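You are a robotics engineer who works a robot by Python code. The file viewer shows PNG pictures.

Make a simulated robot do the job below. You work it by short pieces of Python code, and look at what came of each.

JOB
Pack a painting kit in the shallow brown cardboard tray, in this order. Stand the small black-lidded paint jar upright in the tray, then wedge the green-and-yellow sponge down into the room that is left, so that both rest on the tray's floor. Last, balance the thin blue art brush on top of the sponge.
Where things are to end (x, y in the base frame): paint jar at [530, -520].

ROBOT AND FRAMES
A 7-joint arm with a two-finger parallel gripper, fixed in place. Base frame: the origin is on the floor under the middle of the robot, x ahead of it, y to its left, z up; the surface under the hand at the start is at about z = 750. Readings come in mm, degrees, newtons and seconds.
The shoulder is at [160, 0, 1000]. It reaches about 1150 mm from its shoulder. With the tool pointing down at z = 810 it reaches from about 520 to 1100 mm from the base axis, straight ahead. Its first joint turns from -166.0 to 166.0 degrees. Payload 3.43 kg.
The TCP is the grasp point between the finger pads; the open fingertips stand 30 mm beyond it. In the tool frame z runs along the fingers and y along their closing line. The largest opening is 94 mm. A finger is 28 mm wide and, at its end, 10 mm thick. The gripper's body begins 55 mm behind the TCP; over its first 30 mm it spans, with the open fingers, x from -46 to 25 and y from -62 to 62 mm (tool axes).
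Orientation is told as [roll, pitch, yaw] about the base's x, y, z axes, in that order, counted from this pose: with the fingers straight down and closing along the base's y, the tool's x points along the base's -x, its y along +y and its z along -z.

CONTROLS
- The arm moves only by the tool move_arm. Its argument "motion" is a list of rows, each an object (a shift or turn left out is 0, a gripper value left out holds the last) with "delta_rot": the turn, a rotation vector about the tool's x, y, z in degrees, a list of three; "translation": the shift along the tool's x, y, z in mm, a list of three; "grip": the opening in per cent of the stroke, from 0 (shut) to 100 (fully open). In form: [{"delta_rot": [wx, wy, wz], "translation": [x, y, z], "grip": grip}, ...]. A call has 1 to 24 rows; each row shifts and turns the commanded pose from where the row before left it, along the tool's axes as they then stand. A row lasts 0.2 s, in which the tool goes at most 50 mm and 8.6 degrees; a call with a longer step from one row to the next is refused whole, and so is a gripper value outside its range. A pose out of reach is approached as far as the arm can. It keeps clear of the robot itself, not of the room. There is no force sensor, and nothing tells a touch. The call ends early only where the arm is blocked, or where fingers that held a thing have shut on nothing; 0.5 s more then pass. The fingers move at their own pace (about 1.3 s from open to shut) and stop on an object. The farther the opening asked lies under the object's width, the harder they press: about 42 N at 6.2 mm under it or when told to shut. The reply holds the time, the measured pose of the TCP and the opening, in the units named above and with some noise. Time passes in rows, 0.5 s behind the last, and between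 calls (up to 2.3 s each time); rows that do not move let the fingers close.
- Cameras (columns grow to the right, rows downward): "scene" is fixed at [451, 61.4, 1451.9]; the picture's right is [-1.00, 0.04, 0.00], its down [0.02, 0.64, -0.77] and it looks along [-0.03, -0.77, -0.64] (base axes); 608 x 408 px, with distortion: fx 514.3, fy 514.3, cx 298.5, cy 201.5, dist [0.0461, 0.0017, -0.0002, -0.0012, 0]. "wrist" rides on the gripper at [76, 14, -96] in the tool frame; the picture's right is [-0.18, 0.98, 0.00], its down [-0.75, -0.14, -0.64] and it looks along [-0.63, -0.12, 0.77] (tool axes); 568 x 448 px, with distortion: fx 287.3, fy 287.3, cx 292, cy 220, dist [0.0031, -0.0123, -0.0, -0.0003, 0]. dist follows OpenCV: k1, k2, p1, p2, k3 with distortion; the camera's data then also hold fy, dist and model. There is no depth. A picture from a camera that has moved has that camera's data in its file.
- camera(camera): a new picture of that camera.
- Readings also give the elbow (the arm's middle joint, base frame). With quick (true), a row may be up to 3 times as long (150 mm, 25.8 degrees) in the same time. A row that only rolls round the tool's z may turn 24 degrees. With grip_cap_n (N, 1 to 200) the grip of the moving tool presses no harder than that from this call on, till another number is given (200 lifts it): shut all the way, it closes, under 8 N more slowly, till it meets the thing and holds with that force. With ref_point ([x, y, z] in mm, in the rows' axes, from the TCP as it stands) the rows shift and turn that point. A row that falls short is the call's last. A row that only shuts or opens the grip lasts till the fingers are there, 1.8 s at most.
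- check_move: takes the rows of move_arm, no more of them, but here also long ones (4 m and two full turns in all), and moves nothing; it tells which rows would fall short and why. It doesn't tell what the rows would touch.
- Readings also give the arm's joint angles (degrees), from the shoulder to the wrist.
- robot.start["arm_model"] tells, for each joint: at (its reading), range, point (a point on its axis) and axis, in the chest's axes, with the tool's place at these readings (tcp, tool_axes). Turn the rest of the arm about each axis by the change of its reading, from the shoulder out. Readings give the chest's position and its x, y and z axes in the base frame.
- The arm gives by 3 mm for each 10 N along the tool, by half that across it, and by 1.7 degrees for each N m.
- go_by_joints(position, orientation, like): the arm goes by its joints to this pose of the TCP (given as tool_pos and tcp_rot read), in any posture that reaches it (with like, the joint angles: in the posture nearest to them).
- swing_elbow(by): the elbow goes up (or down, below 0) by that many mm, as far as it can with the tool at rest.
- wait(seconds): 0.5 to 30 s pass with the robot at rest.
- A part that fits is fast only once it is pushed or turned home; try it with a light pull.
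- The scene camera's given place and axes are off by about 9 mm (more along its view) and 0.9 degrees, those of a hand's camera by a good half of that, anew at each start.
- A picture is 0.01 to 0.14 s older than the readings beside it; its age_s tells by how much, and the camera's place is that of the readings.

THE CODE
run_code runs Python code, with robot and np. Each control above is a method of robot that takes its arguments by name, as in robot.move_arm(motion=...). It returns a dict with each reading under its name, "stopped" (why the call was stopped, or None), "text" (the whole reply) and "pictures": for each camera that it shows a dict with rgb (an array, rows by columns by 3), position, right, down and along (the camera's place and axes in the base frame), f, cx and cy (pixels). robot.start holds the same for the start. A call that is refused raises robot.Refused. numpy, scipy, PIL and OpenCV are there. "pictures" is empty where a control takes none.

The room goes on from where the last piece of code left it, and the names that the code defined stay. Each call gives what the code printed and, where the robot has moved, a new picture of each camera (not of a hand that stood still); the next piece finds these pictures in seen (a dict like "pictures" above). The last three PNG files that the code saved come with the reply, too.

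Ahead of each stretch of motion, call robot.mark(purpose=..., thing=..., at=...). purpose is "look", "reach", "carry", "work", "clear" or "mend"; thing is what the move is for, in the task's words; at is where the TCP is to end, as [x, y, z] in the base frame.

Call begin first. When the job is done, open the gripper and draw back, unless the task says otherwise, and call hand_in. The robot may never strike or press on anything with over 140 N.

Request:
begin()

```text
The code runs in /workdir/runs/start0.
time: 0.0
tool_pos: [87.2, -601.6, 985.7]
tcp_rot: [0.0, 0.1, 0.0]
finger_gap: 93.7
joint angles: [96.8, 23.5, -0.2, 105.9, 0.1, 50.6, -97.0]
elbow: [134.2, -234.5, 1438.7]
chest position: [160.2, -0.6, 997.8]
chest axes: [[1.0, -0.0004, -0.0002], [0.0004, 1.0, 0.0001], [0.0002, -0.0001, 1.0]]
at 0 s; pictures: scene, wrist
```

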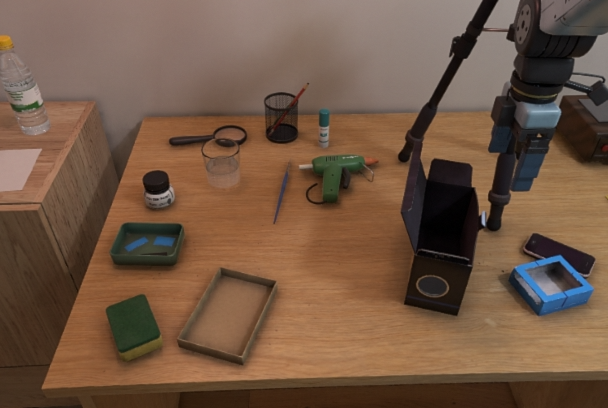

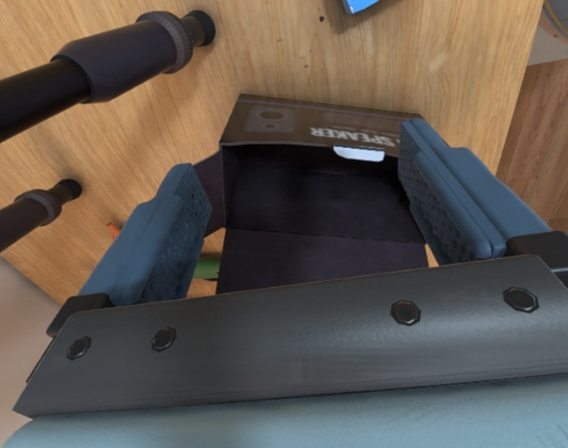

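```python
import cv2, pickle
from PIL import Image
print(robot.start.keys())
print(robot.start['arm_model'])
for k,p in robot.start['pictures'].items():
    print(k,{a:b for a,b in p.items() if a!='rgb'})
S=robot.start['pictures']['scene']
def zoom(p,x0,y0,x1,y1,s,name,grid=10):
    im=p['rgb'] if isinstance(p,dict) else p
    c=np.ascontiguousarray(im[y0:y1,x0:x1]).astype(np.uint8)
    c=cv2.resize(c,None,fx=s,fy=s,interpolation=cv2.INTER_CUBIC)
    for x in range((x0+grid-1)//grid*grid,x1,grid):
        X=int((x-x0+.5)*s); cv2.line(c,(X,0),(X,8),(255,255,0),1); cv2.putText(c,str(x),(X-10,20),0,0.35,(255,255,0),1)
    for y in range((y0+grid-1)//grid*grid,y1,grid):
        Y=int((y-y0+.5)*s); cv2.line(c,(0,Y),(8,Y),(255,255,0),1); cv2.putText(c,str(y),(10,Y+4),0,0.35,(255,255,0),1)
    Image.fromarray(c).save(name)
zoom(S,90,250,300,380,5,'a.png')
zoom(S,100,110,400,280,4,'b.png',20)
```

```text
dict_keys(['stopped', 'text', 'time', 'tool_pos', 'tcp_rot', 'finger_gap', 'joint angles', 'elbow', 'chest position', 'chest axes', 'pictures', 'arm_model'])
{'at': [96.79, 23.52, -0.21, 105.93, 0.11, 50.55, -97.03], 'range': [[-164.0, 164.0], [-84.0, 118.0], [-147.0, 147.0], [2.0, 147.0], [-164.0, 164.0], [-115.0, 115.0], [-172.0, 172.0]], 'point': [[-0.2, 0.0, -158.5], [-0.2, 0.1, 1.5], [-7.3, -59.2, 138.6], [-28.6, -236.3, 441.2], [-45.3, -371.7, 384.5], [-73.8, -601.9, 193.6], [-73.7, -602.0, 123.6]], 'axis': [[0.0002, -0.0001, -1.0], [0.993, -0.1182, 0.0002], [-0.0474, -0.3962, 0.917], [0.9926, -0.1216, -0.0012], [-0.0947, -0.7664, -0.6353], [0.9924, -0.1228, 0.0002], [0.0002, 0.0, -1.0]], 'slides': [False, False, False, False, False, False, False], 'tcp': [-73.7, -602.0, -11.4], 'tool_axes': [[-1.0, 0.0003, -0.0002], [0.0003, 1.0, 0.0], [0.0002, 0.0, -1.0]]}
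scene {'position': array([ 451. ,   61.4, 1451.9]), 'right': array([-0.9993,  0.0387,  0.    ]), 'down': array([ 0.0248,  0.6406, -0.7675]), 'along': array([-0.0297, -0.7669, -0.641 ]), 'f': 514.3, 'cx': 298.5, 'cy': 201.5, 'fy': 514.3, 'dist': array([ 0.0461,  0.0017, -0.0002, -0.0012,  0.    ]), 'model': 'radial', 'age_s': 0.034}
wrist {'position': array([  10.8, -587.1, 1081. ]), 'right': array([1.844e-01, 9.829e-01, 1.000e-04]), 'down': array([ 0.7542, -0.1416,  0.6413]), 'along': array([ 0.6302, -0.1181, -0.7674]), 'f': 287.3, 'cx': 292.0, 'cy': 220.0, 'fy': 287.3, 'dist': array([ 0.0031, -0.0123, -0.    , -0.0003,  0.    ]), 'model': 'radial', 'age_s': 0.047}
at 0 s; pictures: a.png, b.png
```

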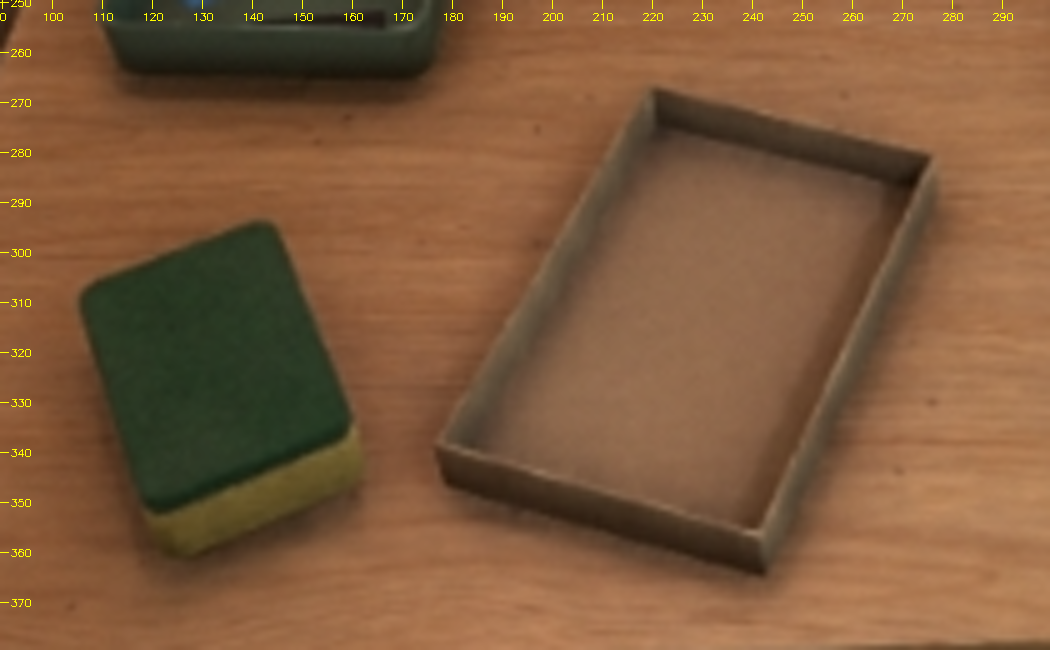

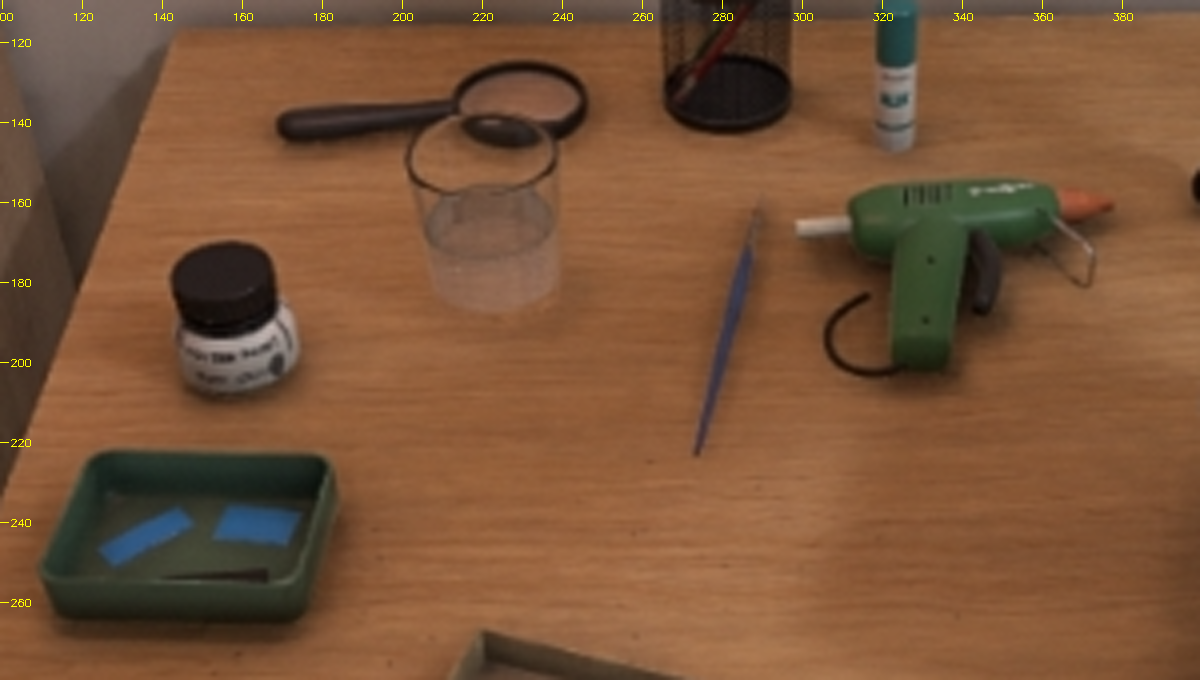

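```python
from scipy.spatial.transform import Rotation as Rot
from scipy.optimize import least_squares
np.set_printoptions(precision=1,suppress=True)
def KD(p): return np.array([[p['f'],0,p['cx']],[0,p['fy'],p['cy']],[0,0,1.]]),np.array(p['dist'],float)
def Rc(p): return np.array([p['right'],p['down'],p['along']],float).T
def ray(p,u,v):
    K,D=KD(p); n=cv2.undistortPoints(np.array([[[u,v]]],float),K,D)[0,0]
    d=Rc(p)@np.array([n[0],n[1],1]); return d/np.linalg.norm(d)
def hit(p,u,v,z):
    d=ray(p,u,v); o=np.array(p['position'],float); return o+d*(z-o[2])/d[2]
def proj(p,P):
    P=np.atleast_2d(P).astype(float); K,D=KD(p)
    Q=(P-p['position'])@Rc(p)
    return cv2.projectPoints(Q,np.zeros(3),np.zeros(3),K,D)[0][:,0]
def avgcam(c,n=8):
    ps=[robot.camera(camera=c)['pictures'][c] for i in range(n)]
    p=dict(ps[-1]); p['rgb']=np.mean([q['rgb'].astype(float) for q in ps],0).round().astype(np.uint8)
    for k in ['position','right','down','along']: p[k]=np.mean([q[k] for q in ps],0)
    return p
S0=avgcam('scene',8); W0=avgcam('wrist',4)
def a(X,Y): return (90+X/5-.5,250+Y/5-.5)
def b(X,Y): return (100+X/4-.5,110+Y/4-.5)
print('tray bottom', [hit(S0,*a(*q),750) for q in [(447,484),(765,576),(657,125),(920,190)]])
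for z in (768,772,776):
  T=[hit(S0,*a(*q),z) for q in [(437,443),(762,535),(934,156),(653,88)]]
  print('tray top',z,T,[np.linalg.norm(T[i]-T[i-1]) for i in range(4)])
print('sponge bottom',[hit(S0,*a(*q),750) for q in [(175,563),(365,480)]])
for z in (775,780,785):
  T=[hit(S0,*a(*q),z) for q in [(150,515),(357,425),(270,215),(75,290)]]
  print('sponge top',z,T,[np.linalg.norm(T[i]-T[i-1]) for i in range(4)])
print('jar',hit(S0,*b(240,362),750),[hit(S0,*b(223,270),z) for z in (795,800,805,810)])
print('brush',hit(S0,*b(697,456),753),hit(S0,*b(762,198),753))
print('glass',hit(S0,*b(494,275),750),hit(S0,*b(482,152),830))
print(proj(S0,[530,-520,750]))
zoom(S0,130,160,190,220,14,'a.png')
zoom(S0,380,0,608,330,3,'b.png',20)
```

```text
tray bottom [array([ 621.6, -428. ,  750. ]), array([ 519.5, -390.6,  750. ]), array([ 567.3, -577.1,  750. ]), array([ 471.9, -542.5,  750. ])]
tray top 768 [array([ 622.5, -430.6,  768. ]), array([ 519.3, -393.1,  768. ]), array([ 466.5, -542.3,  768. ]), array([ 567.1, -578.6,  768. ])] [np.float64(157.9914070875685), np.float64(109.72204705287082), np.float64(158.28021806635007), np.float64(106.98597405582296)]
tray top 772 [array([ 621.5, -427.7,  772. ]), array([ 518.9, -390.5,  772. ]), array([ 466.4, -538.8,  772. ]), array([ 566.4, -574.8,  772. ])] [np.float64(157.0673456336274), np.float64(109.08030383279265), np.float64(157.35446741235774), np.float64(106.36023360221375)]
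tray top 776 [array([ 620.5, -424.8,  776. ]), array([ 518.5, -387.8,  776. ]), array([ 466.3, -535.2,  776. ]), array([ 565.8, -571.1,  776. ])] [np.float64(156.1432841796865), np.float64(108.43856061271444), np.float64(156.42871675836534), np.float64(105.7344931486046)]
sponge bottom [array([ 700.6, -403.6,  750. ]), array([ 647.6, -430.7,  750. ])]
sponge top 775 [array([ 702.9, -403.9,  775. ]), array([ 646.5, -433.4,  775. ]), array([ 689.9, -519.4,  775. ]), array([ 746.8, -490.6,  775. ])] [np.float64(97.13472736848762), np.float64(63.65179063266122), np.float64(96.360788045913), np.float64(63.86051873203351)]
sponge top 780 [array([ 701. , -400.5,  780. ]), array([ 645. , -429.7,  780. ]), array([ 688.1, -515.1,  780. ]), array([ 744.6, -486.5,  780. ])] [np.float64(96.41723049030408), np.float64(63.18161933237567), np.float64(95.64900795988909), np.float64(63.38880563754357)]
sponge top 785 [array([ 699.2, -397. ,  785. ]), array([ 643.6, -426.1,  785. ]), array([ 686.3, -510.8,  785. ]), array([ 742.5, -482.4,  785. ])] [np.float64(95.69973361212053), np.float64(62.711448032090104), np.float64(94.93722787386513), np.float64(62.917092543053734)]
jar [ 713.8 -794.8  750. ] [array([ 718.5, -816.5,  795. ]), array([ 716.4, -809.8,  800. ]), array([ 714.4, -803.1,  805. ]), array([ 712.3, -796.4,  810. ])]
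brush [ 471.2 -707.6  753. ] [ 432.6 -931.4  753. ]
glass [ 584.9 -866.4  750. ] [ 584.  -870.4  830. ]
[[239.9 298.6]]
at 0 s; pictures: a.png, b.png
```

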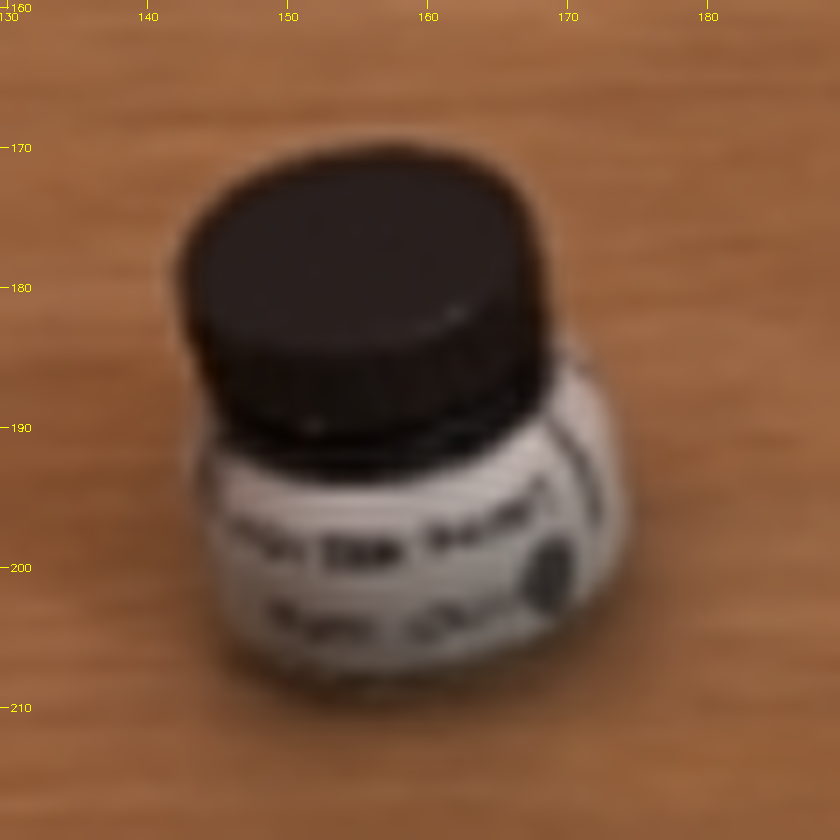

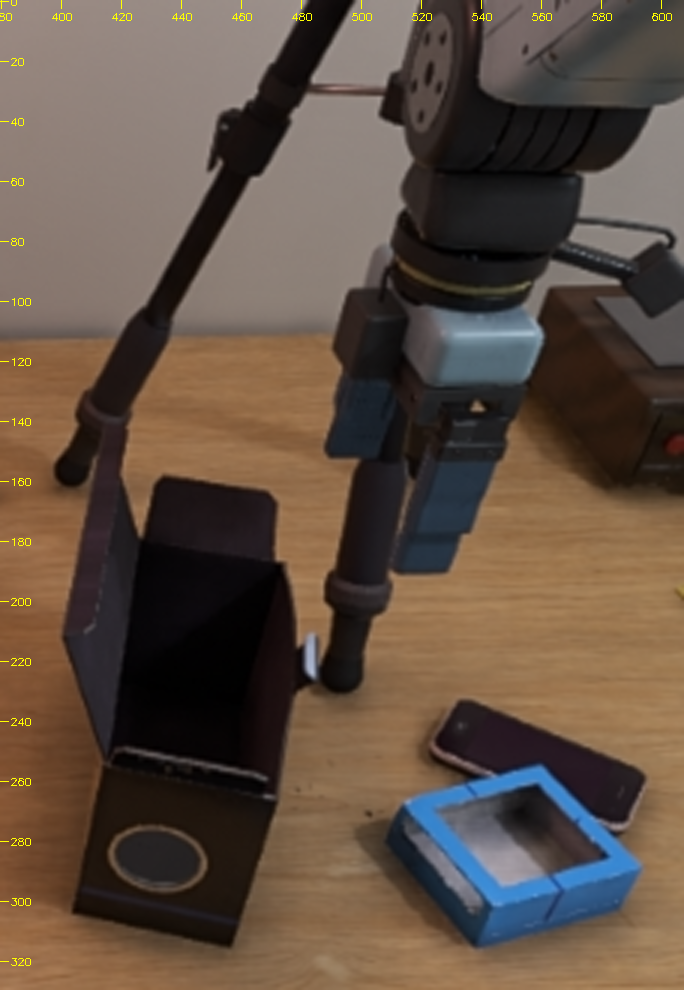

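```python
def c(X,Y): return (380+X/3-.5,Y/3-.5)
def tri(obs):
    A=np.zeros((3,3));B=np.zeros(3)
    for p,u,v in obs:
        d=ray(p,u,v);M=np.eye(3)-np.outer(d,d);A+=M;B+=M@np.array(p['position'],float)
    X=np.linalg.solve(A,B)
    return X,[ (proj(p,X)[0]-[u,v]) for p,u,v in obs]
print('box bottom',hit(S0,*c(73,912),750),hit(S0,*c(232,946),750))
for z in (850,870,890,910,930,950,970):
    print(z,[hit(S0,*c(*q),z) for q in [(105,762),(275,798),(66,636),(95,628),(124,415),(285,565)]])
print('tripod feet',hit(S0,*c(70,475),755),hit(S0,*c(342,678),755))
print('wrist feet',hit(W0,200,27,755),hit(W0,70,188,755))
print(tri([(S0,*c(342,673)),(W0,198,28)]))
print(tri([(S0,*c(70,470)),(W0,69,189)]))
print('box top corner',tri([(S0,*c(285,565)),(W0,220,142)]))
tp=np.array(robot.start['tool_pos'])
for dy in (-57,-47,47,57):
    print(dy,proj(S0,[tp+[14,dy,-30],tp+[-14,dy,-30]]))
print(c(395,572),c(449,572),c(326,457),c(378,457))
zoom(W0,0,0,568,448,2,'a.png',40)
```

```text
box bottom [ 248.3 -498.5  750. ] [ 164.5 -471.8  750. ]
850 [array([ 239.7, -519.7,  850. ]), array([ 156.1, -490.3,  850. ]), array([ 240.7, -623.8,  850. ]), array([ 222.1, -630.4,  850. ]), array([ 153.6, -860.6,  850. ]), array([  91.3, -685.9,  850. ])]
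870 [array([ 246.8, -500.3,  870. ]), array([ 165.9, -471.9,  870. ]), array([ 247.7, -601.1,  870. ]), array([ 229.7, -607.4,  870. ]), array([ 163.5, -830. ,  870. ]), array([ 103.3, -661. ,  870. ])]
890 [array([ 253.8, -481. ,  890. ]), array([ 175.7, -453.6,  890. ]), array([ 254.7, -578.3,  890. ]), array([ 237.3, -584.4,  890. ]), array([ 173.4, -799.3,  890. ]), array([ 115.2, -636.2,  890. ])]
910 [array([ 260.8, -461.7,  910. ]), array([ 185.5, -435.3,  910. ]), array([ 261.7, -555.5,  910. ]), array([ 244.9, -561.4,  910. ]), array([ 183.3, -768.7,  910. ]), array([ 127.2, -611.4,  910. ])]
930 [array([ 267.8, -442.4,  930. ]), array([ 195.3, -417. ,  930. ]), array([ 268.7, -532.8,  930. ]), array([ 252.5, -538.5,  930. ]), array([ 193.2, -738.1,  930. ]), array([ 139.1, -586.6,  930. ])]
950 [array([ 274.8, -423.1,  950. ]), array([ 205.1, -398.6,  950. ]), array([ 275.7, -510. ,  950. ]), array([ 260.1, -515.5,  950. ]), array([ 203. , -707.4,  950. ]), array([ 151.1, -561.7,  950. ])]
970 [array([ 281.9, -403.8,  970. ]), array([ 214.9, -380.3,  970. ]), array([ 282.7, -487.2,  970. ]), array([ 267.7, -492.5,  970. ]), array([ 212.9, -676.8,  970. ]), array([ 163. , -536.9,  970. ])]
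tripod feet [ 167.6 -922.7  755. ] [  33.4 -682.8  755. ]
wrist feet [  28.1 -679.   755. ] [ 167.5 -922.5  755. ]
(array([  30.9, -682.9,  756.8]), [array([1.5, 0.9]), array([-1.2,  3.5])])
(array([ 167.7, -923. ,  758.4]), [array([0.1, 0.4]), array([-0.6,  0.5])])
box top corner (array([  99.7, -663.8,  865.3]), [array([1., 1.]), array([-1.6,  2.7])])
-57 [[487.4 149.2]
 [503.8 148.7]]
-47 [[489.3 152.5]
 [505.9 152.1]]
47 [[509.  187. ]
 [527.1 186.5]]
57 [[511.3 191. ]
 [529.6 190.5]]
(511.16666666666663, 190.16666666666666) (529.1666666666666, 190.16666666666666) (488.1666666666667, 151.83333333333334) (505.5, 151.83333333333334)
at 0 s; pictures: a.png
```

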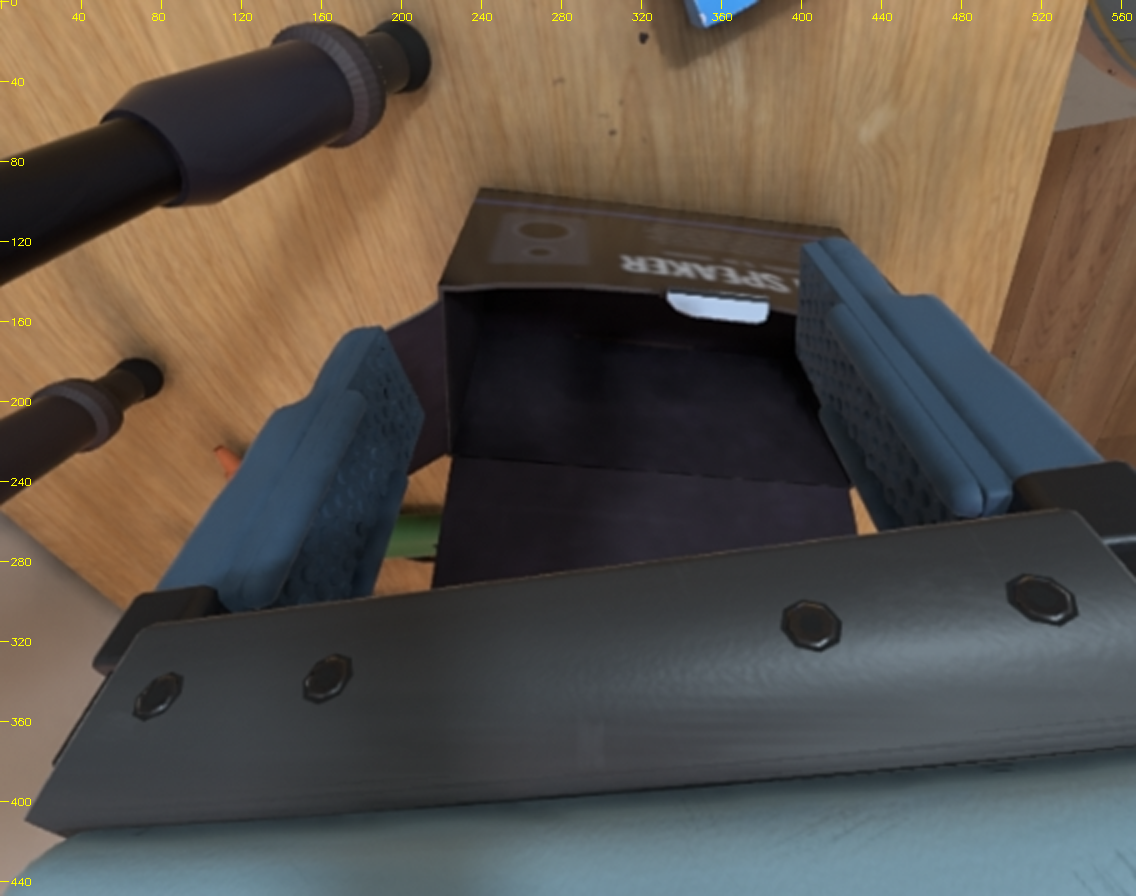

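```python
from scipy.interpolate import PchipInterpolator
R0=np.diag([-1.,1,-1])
def Rof(rpy): return Rot.from_euler('xyz',rpy,degrees=True).as_matrix()@R0
cmd=dict(p=np.array([86.9,-601.9,986.]),rpy=np.array([0.,0,0]),g=100.)
def plan(wps,v=42,w=7.5,ramp=2.0):
    """wps: (pos, yaw or rpy, grip) ; smooth path, rows in tool axes"""
    Q=[np.r_[cmd['p'],cmd['rpy'],cmd['g']]]
    for p,y,g in wps:
        rpy=[0,0,y] if np.isscalar(y) else y
        Q.append(np.r_[p,rpy,Q[-1][6] if g is None else g])
    Q=np.array(Q,float)
    cost=lambda D:np.maximum(np.maximum(np.linalg.norm(D[:,:3],axis=1)/v,np.linalg.norm(D[:,3:6],axis=1)/w),1e-6)
    t=np.r_[0,np.cumsum(cost(np.diff(Q,axis=0)))]
    f=PchipInterpolator(t,Q); tt=np.linspace(0,t[-1],1500); F=f(tt)
    s=np.r_[0,np.cumsum(cost(np.diff(F,axis=0)))]
    n=1
    while True:
        k=np.arange(n); wt=np.minimum(1,np.minimum((k+1)/(ramp+.5),(n-k)/(ramp+.5)))
        if wt.sum()>=s[-1]: break
        n+=1
    P=f(np.interp(np.cumsum(wt)/wt.sum()*s[-1],s,tt))
    rows=[];prev=Q[0]
    for q in P:
        Ra=Rof(prev[3:6]);Rb=Rof(q[3:6])
        rows.append(dict(translation=(Ra.T@(q[:3]-prev[:3])).tolist(),delta_rot=Rot.from_matrix(Ra.T@Rb).as_rotvec(degrees=True).tolist(),grip=float(np.clip(q[6],0,100))))
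        prev=q
    return rows,P
def go(wps,v=42,w=7.5,ramp=2.0,**kw):
    rows,P=plan(wps,v,w,ramp)
    assert len(rows)<=24,len(rows)
    r=robot.move_arm(motion=rows,**kw)
    cmd.update(p=P[-1,:3].copy(),rpy=P[-1,3:6].copy(),g=float(P[-1,6]))
    print(len(rows),'rows; cmd',cmd['p'],cmd['rpy'],'| got',r['tool_pos'],r['tcp_rot'],r['finger_gap'],r['stopped'],r['joint angles'])
    return r
wps=[([140,-604,1035],-1,None),([260,-615,1052],-4,None),([450,-650,1010],-10,None)]
rows,P=plan(wps+[([690,-785,900],-30,None),([714,-800,815],-30,None)],v=50,ramp=0.5)
print(len(rows),robot.check_move(motion=rows)['text'])
robot.mark(purpose='reach',thing='paint jar',at=[714,-800,815])
r=go(wps)
W1=avgcam('wrist',6);S1=avgcam('scene',6)
zoom(W1,0,0,568,448,2,'a.png',40)
```

```text
16 would fall short: row 14, 15, 16 (row 14: the arm is stretched; short by 5.0 mm and 0.0 degrees; no clear posture reaches the last pose from here; it does with the tool turned by [-29.0, -8.0, 0.0] degrees about the base axes)
12 rows; cmd [ 450. -650. 1010.] [  0.   0. -10.] | got [447.7, -649.5, 1010.9] [0.2, 0.2, -10.0] 93.7 None [68.3, 32.8, 3.1, 86.6, -1.8, 60.9, -54.7]
at 4 s; pictures: scene, wrist, a.png
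```

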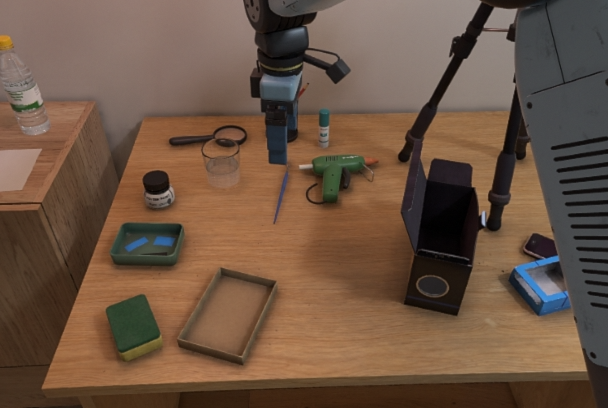

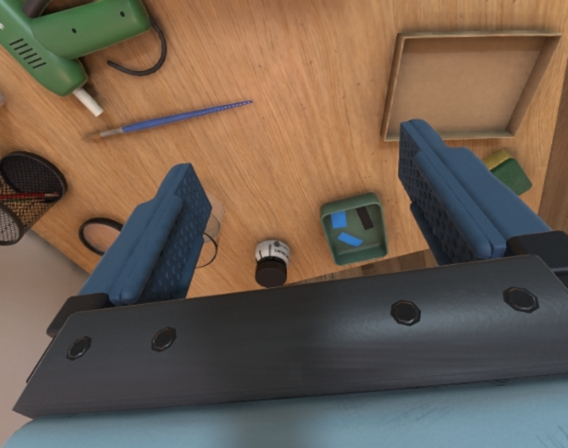

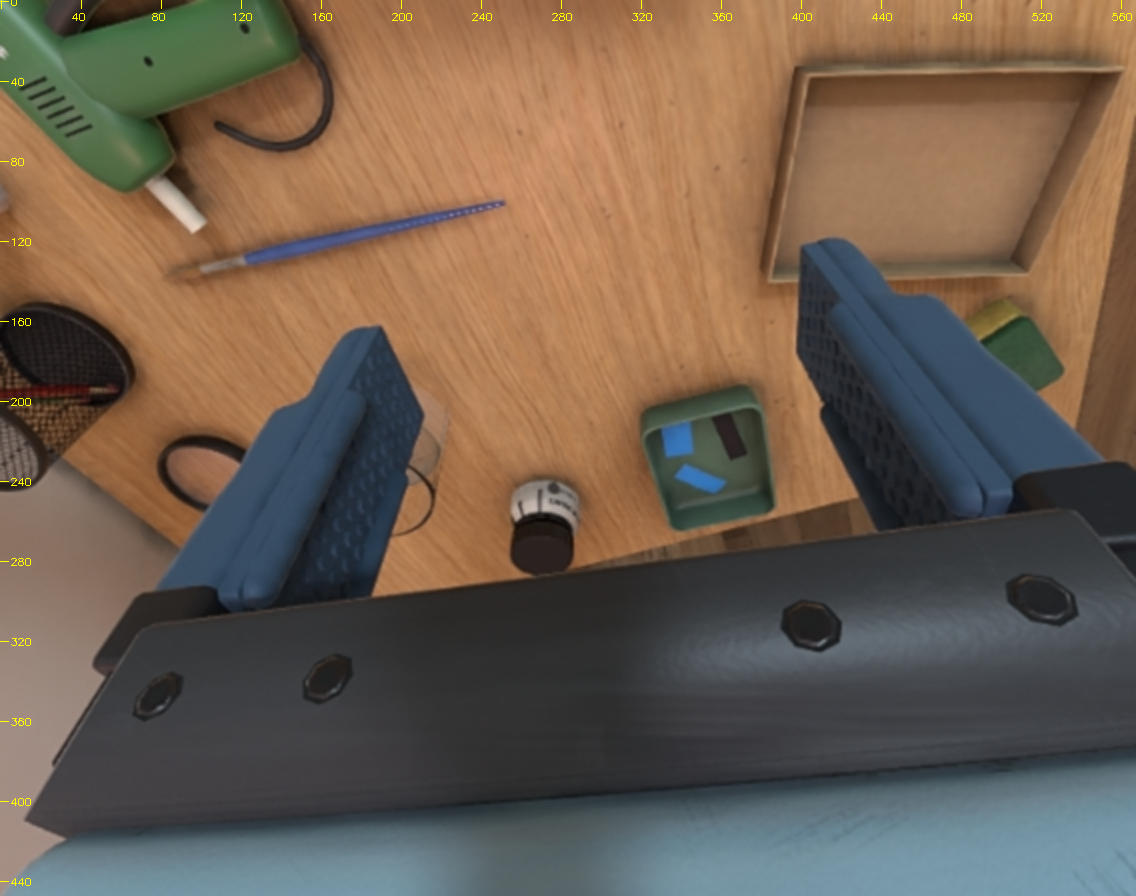

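```python
zoom(W1,370,20,568,210,6,'a.png')
zoom(W1,70,85,270,155,6,'b.png')
zoom(W1,240,230,305,295,13,'c.png')
print({k:W1[k] for k in ['position','right','down','along']})
def h(X,Y): return (X/2-.5,Y/2-.5)
pairs={'trayA':(a(437,443),h(1028,275)),'trayB':(a(762,535),h(1123,68)),'trayC':(a(934,156),h(797,68)),'trayD':(a(653,88),h(769,281)),
'brush end':(b(697,456),h(505,203)),'ferrule':(b(749,248),h(245,260)),'lid':((130+355/14-.5,160+247/14-.5),h(542,552)),'glue':(b(797,229),h(199,226))}
for k,(s,w) in pairs.items(): print(k,tri([(S0,*s),(W1,*w)]))
```

```text
{'position': array([ 375.6, -623.8, 1106.6]), 'right': array([0.4, 0.9, 0. ]), 'down': array([ 0.7, -0.3,  0.6]), 'along': array([ 0.6, -0.2, -0.8])}
trayA (array([ 614.8, -422. ,  774.9]), [array([3.5, 1.9]), array([-0.8,  5.2])])
trayB (array([ 512.1, -386.6,  774.2]), [array([4.4, 1.2]), array([-1.4,  7.7])])
trayC (array([ 458.9, -539.3,  768.6]), [array([4.3, 1. ]), array([0.1, 8.9])])
trayD (array([ 562.1, -571.3,  772.5]), [array([2.2, 1.2]), array([-0.2,  3.8])])
brush end (array([ 467.4, -708.2,  750.3]), [array([1.9, 0.7]), array([0.6, 3.7])])
ferrule (array([ 438.3, -874.5,  757. ]), [array([1.3, 0.6]), array([0.7, 2.8])])
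lid (array([ 708.5, -786.7,  811.7]), [array([1.3, 2. ]), array([-0.7,  3. ])])
glue (array([ 410.6, -877.6,  767.6]), [array([1.5, 0.5]), array([1.3, 3.2])])
at 4 s; pictures: a.png, b.png, c.png
```

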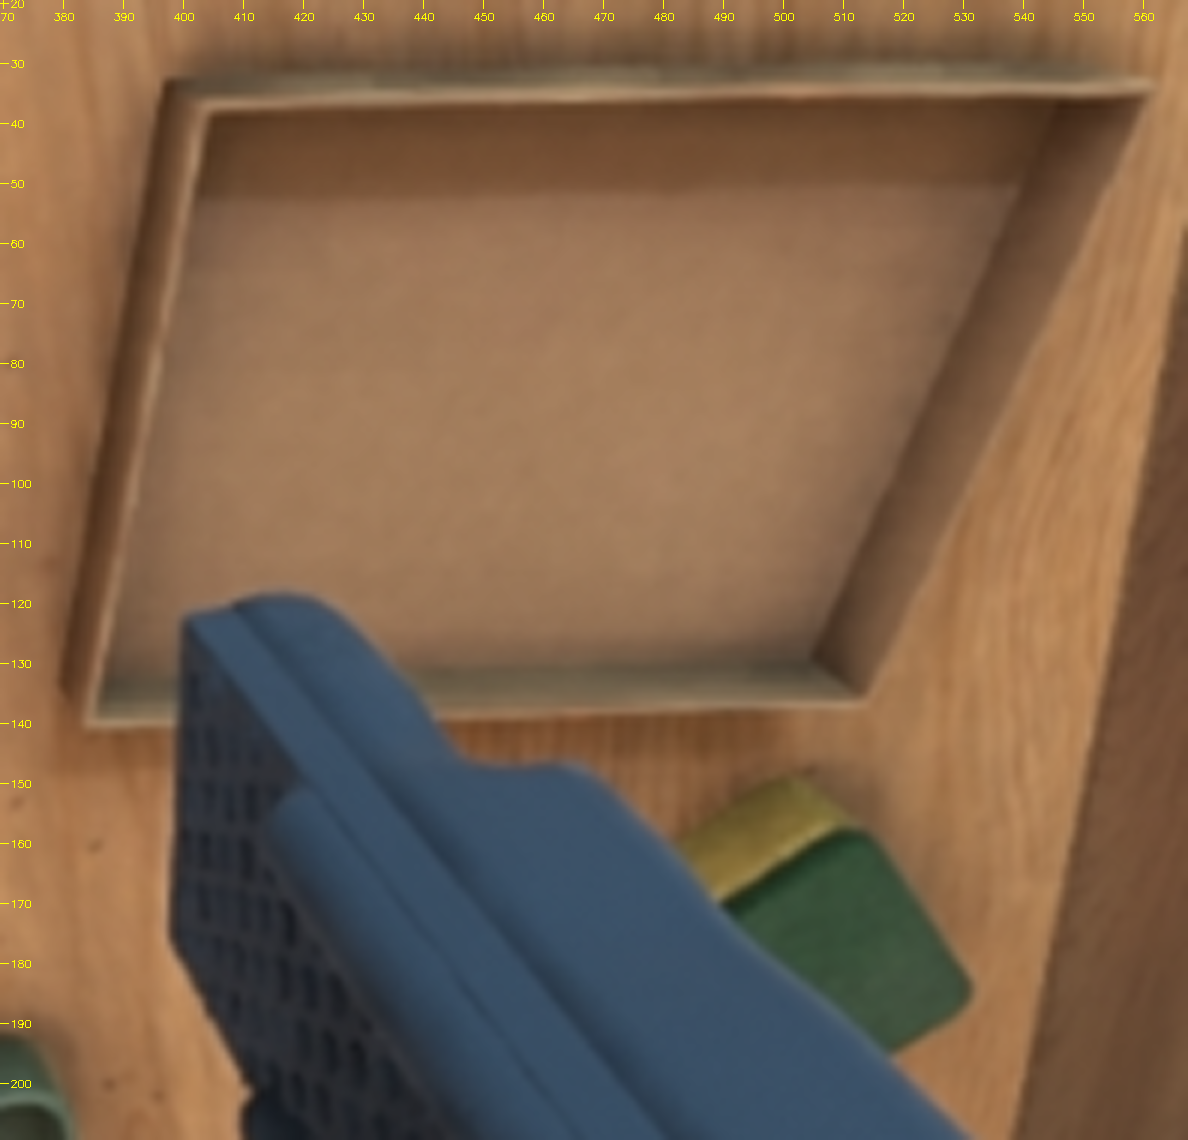

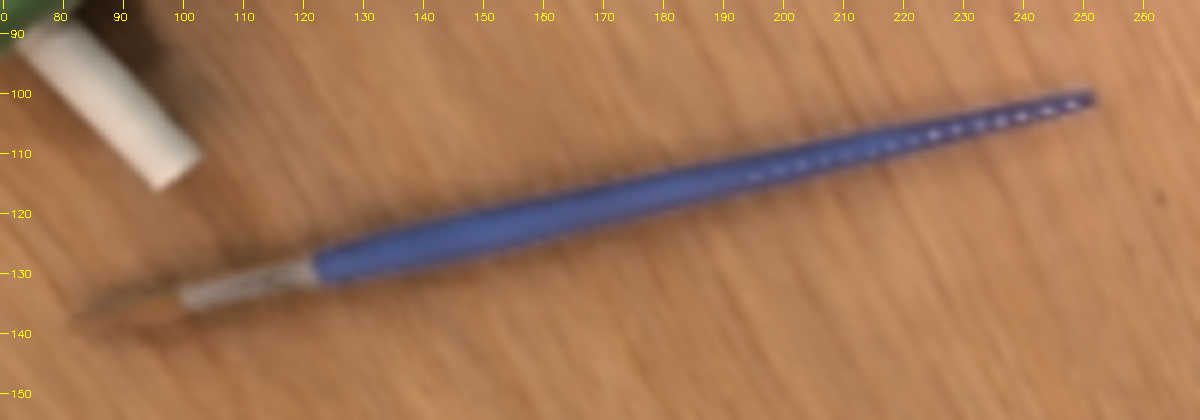

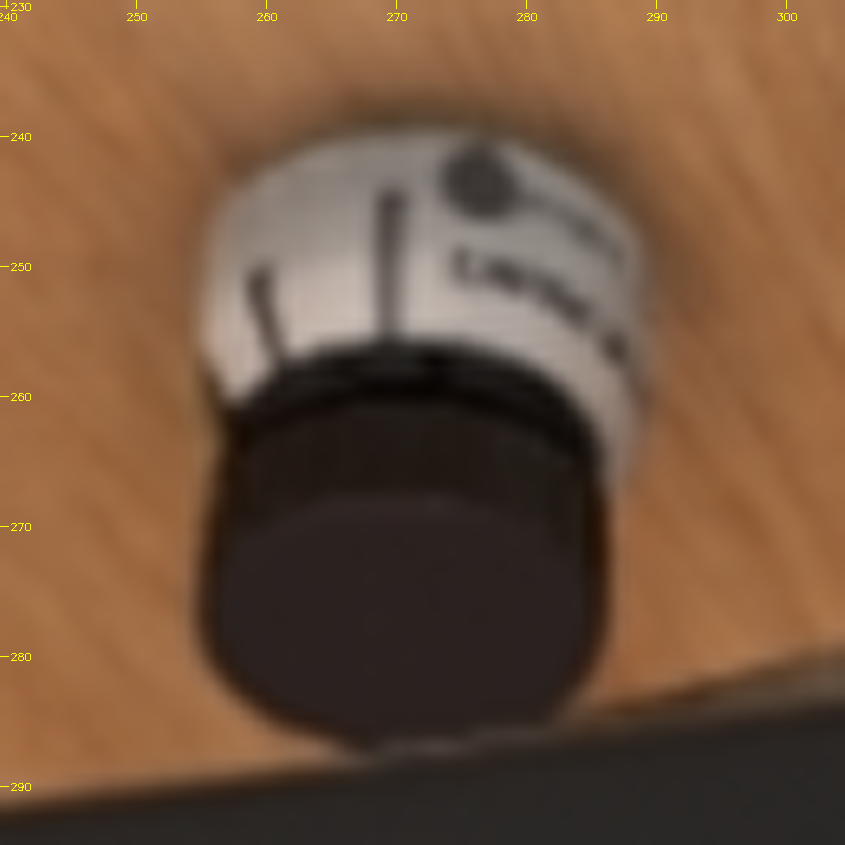

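```python
r1=r
np.set_printoptions(precision=2,suppress=True)
zoom(S1,250,110,305,175,14,'a.png',5)
zoom(S0,480,130,545,200,14,'b.png',5)
zoom(W1,150,150,230,230,11,'c.png')
rr=robot.camera(camera='wrist'); print(rr['text']); print(rr.keys())
Rt=Rof(r1['tcp_rot']);tp=np.array(r1['tool_pos'])
print(Rt.T@(W1['position']-tp),(Rt.T@Rc(W1)).round(4).tolist())
for sy in (-1,1):
  for sx in (1,-1):
    print(sx,sy,proj(W1,tp+Rt@[14*sx,46.85*sy,30]),proj(S1,tp+Rt@[14*sx,46.85*sy,30]),proj(S1,tp+Rt@[14*sx,56.85*sy,30]))
```

```text
taken
dict_keys(['stopped', 'text', 'taken', 'pictures'])
[ 75.8   13.12 -95.39] [[-0.1852, -0.7517, -0.633], [0.9827, -0.1417, -0.1191], [-0.0001, -0.644, 0.765]]
1 -1 [[195.96 167.85]] [[296.21 130.02]] [[297.01 126.97]]
-1 -1 [[215.93 211.46]] [[280.06 128.88]] [[281.   125.84]]
1 1 [[389.71 134.32]] [[287.95 161.41]] [[286.98 165.09]]
-1 1 [[388.09 185.18]] [[270.42 160.06]] [[269.29 163.71]]
at 4 s; pictures: a.png, b.png, c.png
```

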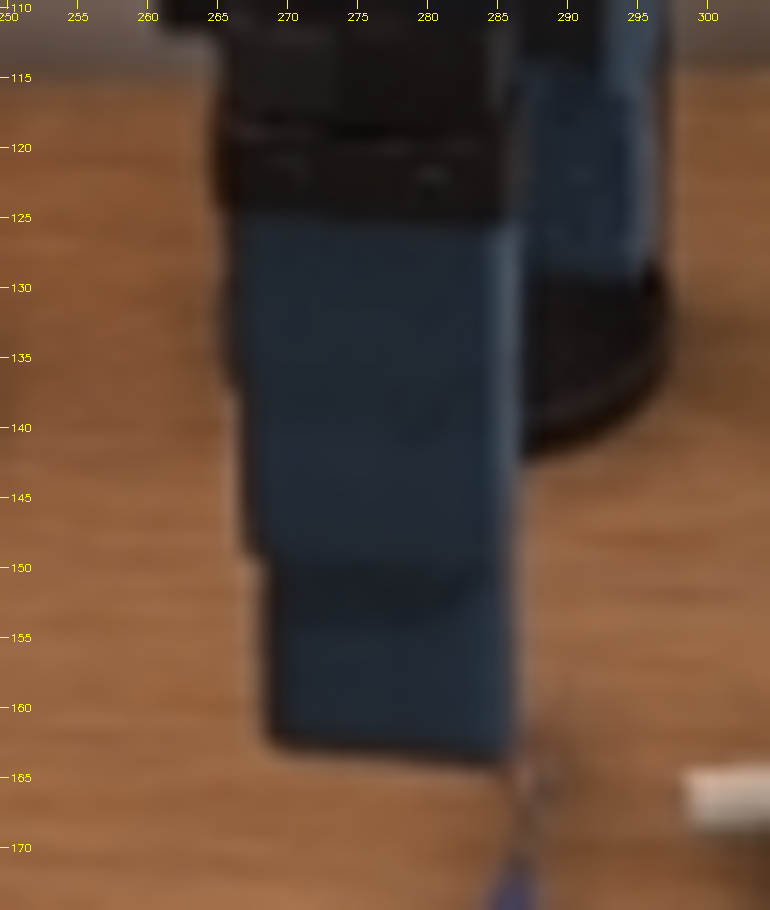

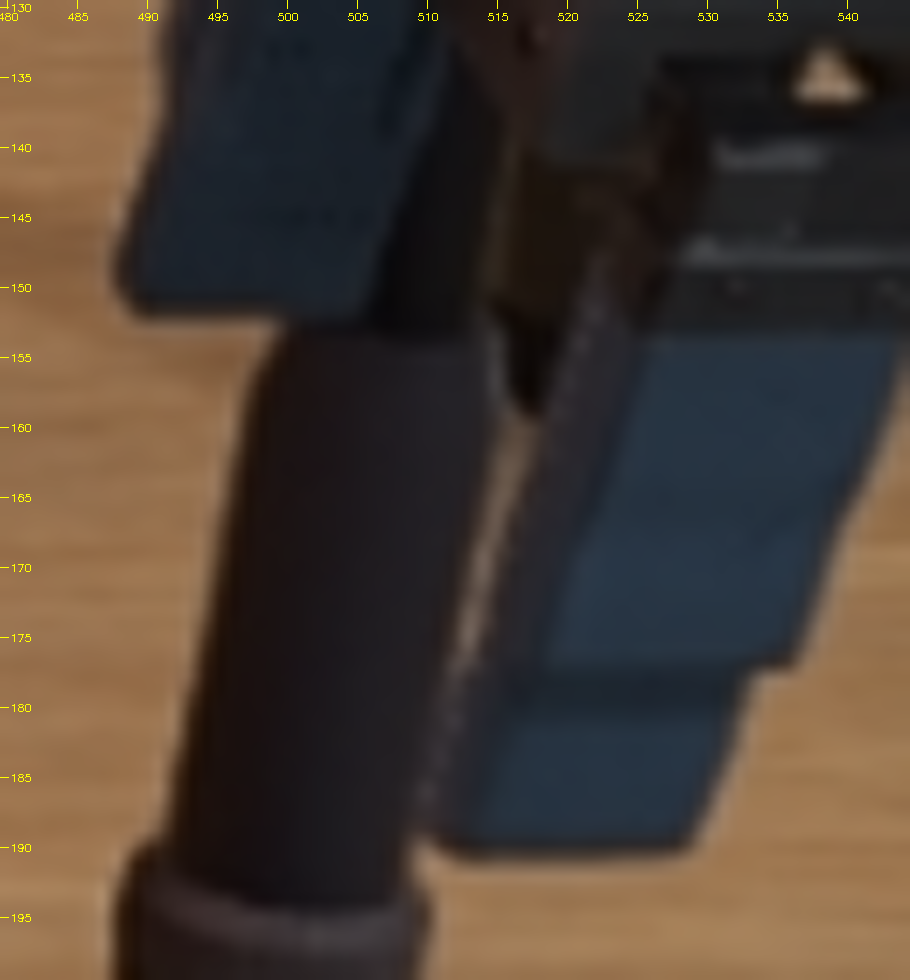

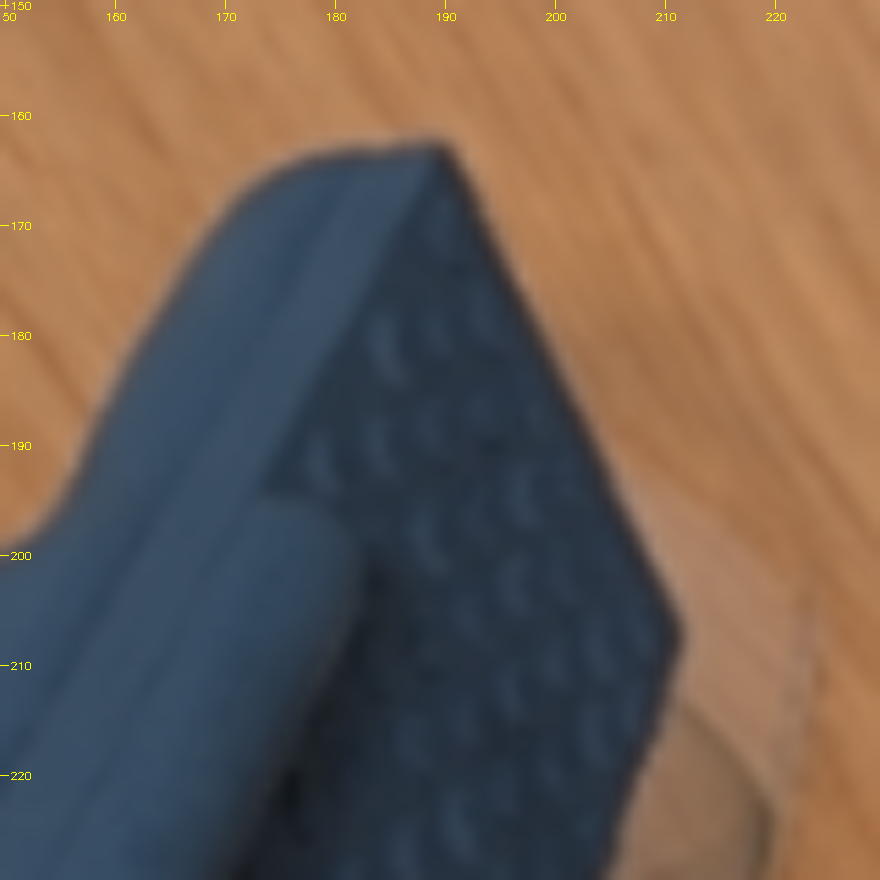

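```python
def Z(x0,y0,s): return lambda X,Y:(x0+X/s-.5,y0+Y/s-.5)
def corr(p,d):
    q=dict(p);R=Rc(p);U,_,Vt=np.linalg.svd(R);R=U@Vt
    q['position']=np.array(p['position'])+R@d[:3]
    R=R@Rot.from_rotvec(d[3:6],degrees=True).as_matrix()
    q['right'],q['down'],q['along']=R.T; return q
Rs=Rof(robot.start['tcp_rot'])
WT=dict(W0);WT['position']=np.array([76.,14.2,-95.6]);WT['right'],WT['down'],WT['along']=(Rs.T@Rc(robot.start['pictures']['wrist'])).T
views={'S':S0,'W0':W0,'W1':W1}
z1=Z(370,20,6);z2=Z(70,85,6);z3=Z(240,230,13)
obs={'A':{'S':a(438,442),'W1':z1(863,703)},'B':{'S':a(761,534),'W1':z1(1152,87)},'C':{'S':a(933,157),'W1':z1(200,105)},'D':{'S':a(653,89),'W1':z1(90,723)},
'bend':{'S':b(697,456),'W1':z2(1094,98)},'fer':{'S':b(749,248),'W1':z2(313,270)},'lid':{'S':Z(130,160,14)(352,247),'W1':z3(402,622)},'glue':{'S':b(797,229),'W1':z2(181,174)},
'foot1':{'S':c(342,673),'W0':h(400,58)},'foot2':{'S':c(70,470),'W0':h(142,378)},'boxt':{'S':c(285,565),'W0':h(441,287)},'spot':{'S':c(368,813),'W0':h(644,38)},
'noz':{'S':b(1113,206),'W0':h(219,450)},'cord':{'S':b(868,296),'W1':h(217,124)},'spot2':{'S':b(649,461),'W1':z2(1161,198)}}
fixed=[(tp+Rt@[0,56,30],(277,163.6)),(np.array(robot.start['tool_pos'])+Rs@[0,56,30],(520.3,190.7)),(np.array(robot.start['tool_pos'])+Rs@[0,-48,30],(497.3,152.2))]
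tips=[((1,-1),(190,162.5)),((-1,-1),(211.6,207)),((1,1),(400,122)),((-1,1),(397.5,176))]
zpri={'spot':0,'spot2':0,'bend':2}
def BA(verbose=True):
    names=list(obs);wn=[k for k in views if k!='S']
    X0=np.array([tri([(views[k],*uv) for k,uv in obs[n].items()])[0] for n in names])
    x0=np.r_[np.zeros(12),14,47.5,750,np.zeros(6*len(wn)),X0.ravel()]
    def unpack(x):
        V={'S':corr(S0,x[:6])}
        for i,k in enumerate(wn): V[k]=corr(corr(views[k],x[6:12]),x[15+6*i:21+6*i])
        return V,dict(zip(names,x[15+6*len(wn):].reshape(-1,3)))
    def res(x):
        V,X=unpack(x);e=[x[:6]/[5,5,9,.6,.6,.6],x[6:12]/[3,3,5,.4,.4,.4],[(x[12]-14)/.5,(x[13]-47.5)/1.5,(x[14]-750)/3],x[15:15+6*len(wn)]/np.tile([.5,.5,.5,.1,.1,.1],len(wn))]
        for k in V:
            ns=[n for n in names if k in obs[n]]
            if ns: e.append(((proj(V[k],[X[n] for n in ns])-[obs[n][k] for n in ns])/(.5 if k=='S' else .9)).ravel())
        for P,uv in fixed: e.append((proj(V['S'],P)[0]-uv)/.8)
        wt=corr(WT,x[6:12])
        for (sx,sy),uv in tips: e.append((proj(wt,[sx*x[12],sy*x[13],30])[0]-uv)/1.2)
        for n,z in zpri.items(): e.append([(X[n][2]-x[14]-z)/.7])
        zs=np.array([X[n][2] for n in 'ABCD']);e.append((zs-zs.mean())/.5)
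        return np.concatenate(e)
    s=least_squares(res,x0,loss='soft_l1',f_scale=2)
    V,X=unpack(s.x)
    if verbose:
        print('cost',s.cost,'scene',s.x[:6],'wrist',s.x[6:12],s.x[12:15])
        for n in names:
            if not n.startswith('_'): print(n,X[n],{k:(proj(V[k],X[n])[0]-uv).round(1).tolist() for k,uv in obs[n].items()})
        wt=corr(WT,s.x[6:12]);print([proj(wt,[sx*s.x[12],sy*s.x[13],30])[0]-uv for (sx,sy),uv in tips],[proj(V['S'],P)[0]-uv for P,uv in fixed])
    return s.x,V,X
xb,V,X=BA()
for pit in (-10,-15):
  rows,P=plan([([680,-748,900],[0,pit,-55],None),([712,-790,818],[0,pit,-55],None),([705,-780,880],[0,pit,-55],None),([530,-520,860],[0,pit,-30],None),([530,-520,818],[0,pit,-30],None)],v=50,ramp=.5)
  print(robot.check_move(motion=rows)['text'])
```

```text
cost 8.647132037460349 scene [ 0.59  0.45  3.26  0.02  0.08 -0.14] wrist [-0.76  1.67  9.15 -0.42 -0.51  0.53] [ 13.64  47.66 749.34]
A [ 618.56 -429.47  769.91] {'S': [0.1, 0.1], 'W1': [-0.2, 0.2]}
B [ 516.84 -392.72  769.86] {'S': [0.0, 0.0], 'W1': [-0.1, 0.1]}
C [ 464.23 -540.88  769.73] {'S': [0.1, -0.2], 'W1': [0.3, 0.2]}
D [ 564.59 -576.48  769.83] {'S': [-0.3, -0.1], 'W1': [-0.0, -0.7]}
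bend [ 469.07 -710.47  751.14] {'S': [-0.1, -0.4], 'W1': [0.4, -0.3]}
fer [ 439.25 -873.25  759.15] {'S': [0.0, 0.0], 'W1': [0.0, 0.0]}
lid [ 709.42 -791.58  811.57] {'S': [0.1, 0.1], 'W1': [-0.1, 0.3]}
glue [ 412.61 -874.28  771.09] {'S': [-0.2, -0.1], 'W1': [-0.0, -0.3]}
foot1 [  36.27 -678.76  764.63] {'S': [-0.1, -0.1], 'W0': [0.1, -0.1]}
foot2 [ 168.33 -916.16  763.23] {'S': [0.1, 0.5], 'W0': [-0.5, 0.7]}
boxt [ 102.11 -662.48  869.68] {'S': [-0.1, -0.1], 'W0': [0.1, -0.1]}
spot [  52.64 -568.97  749.46] {'S': [0.3, 0.3], 'W0': [-0.4, 0.5]}
noz [ 230.49 -898.07  766.44] {'S': [-0.1, -0.4], 'W0': [0.4, -0.6]}
cord [ 374.19 -838.38  750.32] {'S': [0.0, 0.0], 'W1': [0.0, 0.0]}
spot2 [ 492.84 -707.91  749.38] {'S': [0.1, 0.1], 'W1': [-0.1, 0.3]}
[array([-0.22, -0.79]), array([0.1 , 0.06]), array([-0.04,  0.25]), array([0.13, 0.45])] [array([0.15, 0.14]), array([-0.37,  0.04]), array([-0.21, -0.02])]
every row is in reach
every row is in reach
at 4 s; pictures: scene, wrist
```

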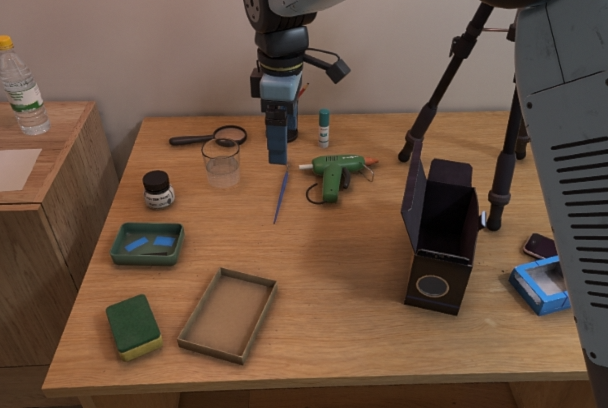

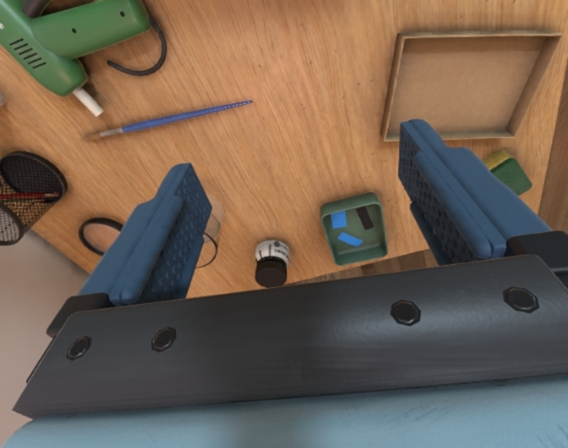

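```python
G=lambda mm:mm/94*100
oj=[0,-12,-50];zj=Rof(oj)[:,2]
lidc=np.array([709.4,-791.6,803.])
robot.mark(purpose='reach',thing='paint jar',at=(lidc-17*zj).tolist())
wps=[([640,-745,935],[0,-10,-42],G(84)),(lidc-80*zj,oj,G(80))]
print(robot.check_move(motion=plan(wps+[(lidc-17*zj,oj,None)])[0])['text'])
r2=go(wps)
W2=avgcam('wrist',6);S2=avgcam('scene',4)
def circ(cn,r,n=60): t=np.linspace(0,2*np.pi,n); return np.array(cn)+np.c_[r*np.cos(t),r*np.sin(t),0*t]
def over(p,polys,x0,y0,x1,y1,s,name,grid=20):
    zoom(p,x0,y0,x1,y1,s,name,grid);im=np.array(Image.open(name))
    for i,P in enumerate(polys):
        uv=((proj(p,P)-[x0,y0]+.5)*s).round().astype(np.int32)
        cv2.polylines(im,[uv],False,[(0,255,0),(255,0,0),(0,255,255),(255,0,255)][i%4],1)
    Image.fromarray(im).save(name)
over(corr(W2,xb[6:12]),[circ(X['lid'],25),circ([709.4,-791.6,752],29)],200,80,400,280,5,'a.png')
```

```text
every row is in reach
10 rows; cmd [ 698.71 -778.86  881.25] [  0. -12. -50.] | got [695.4, -779.0, 882.3] [0.1, -12.0, -50.0] 79.1 None [53.9, 64.5, -5.4, 43.0, 7.0, 60.7, -8.5]
at 6 s; pictures: scene, wrist, a.png
```

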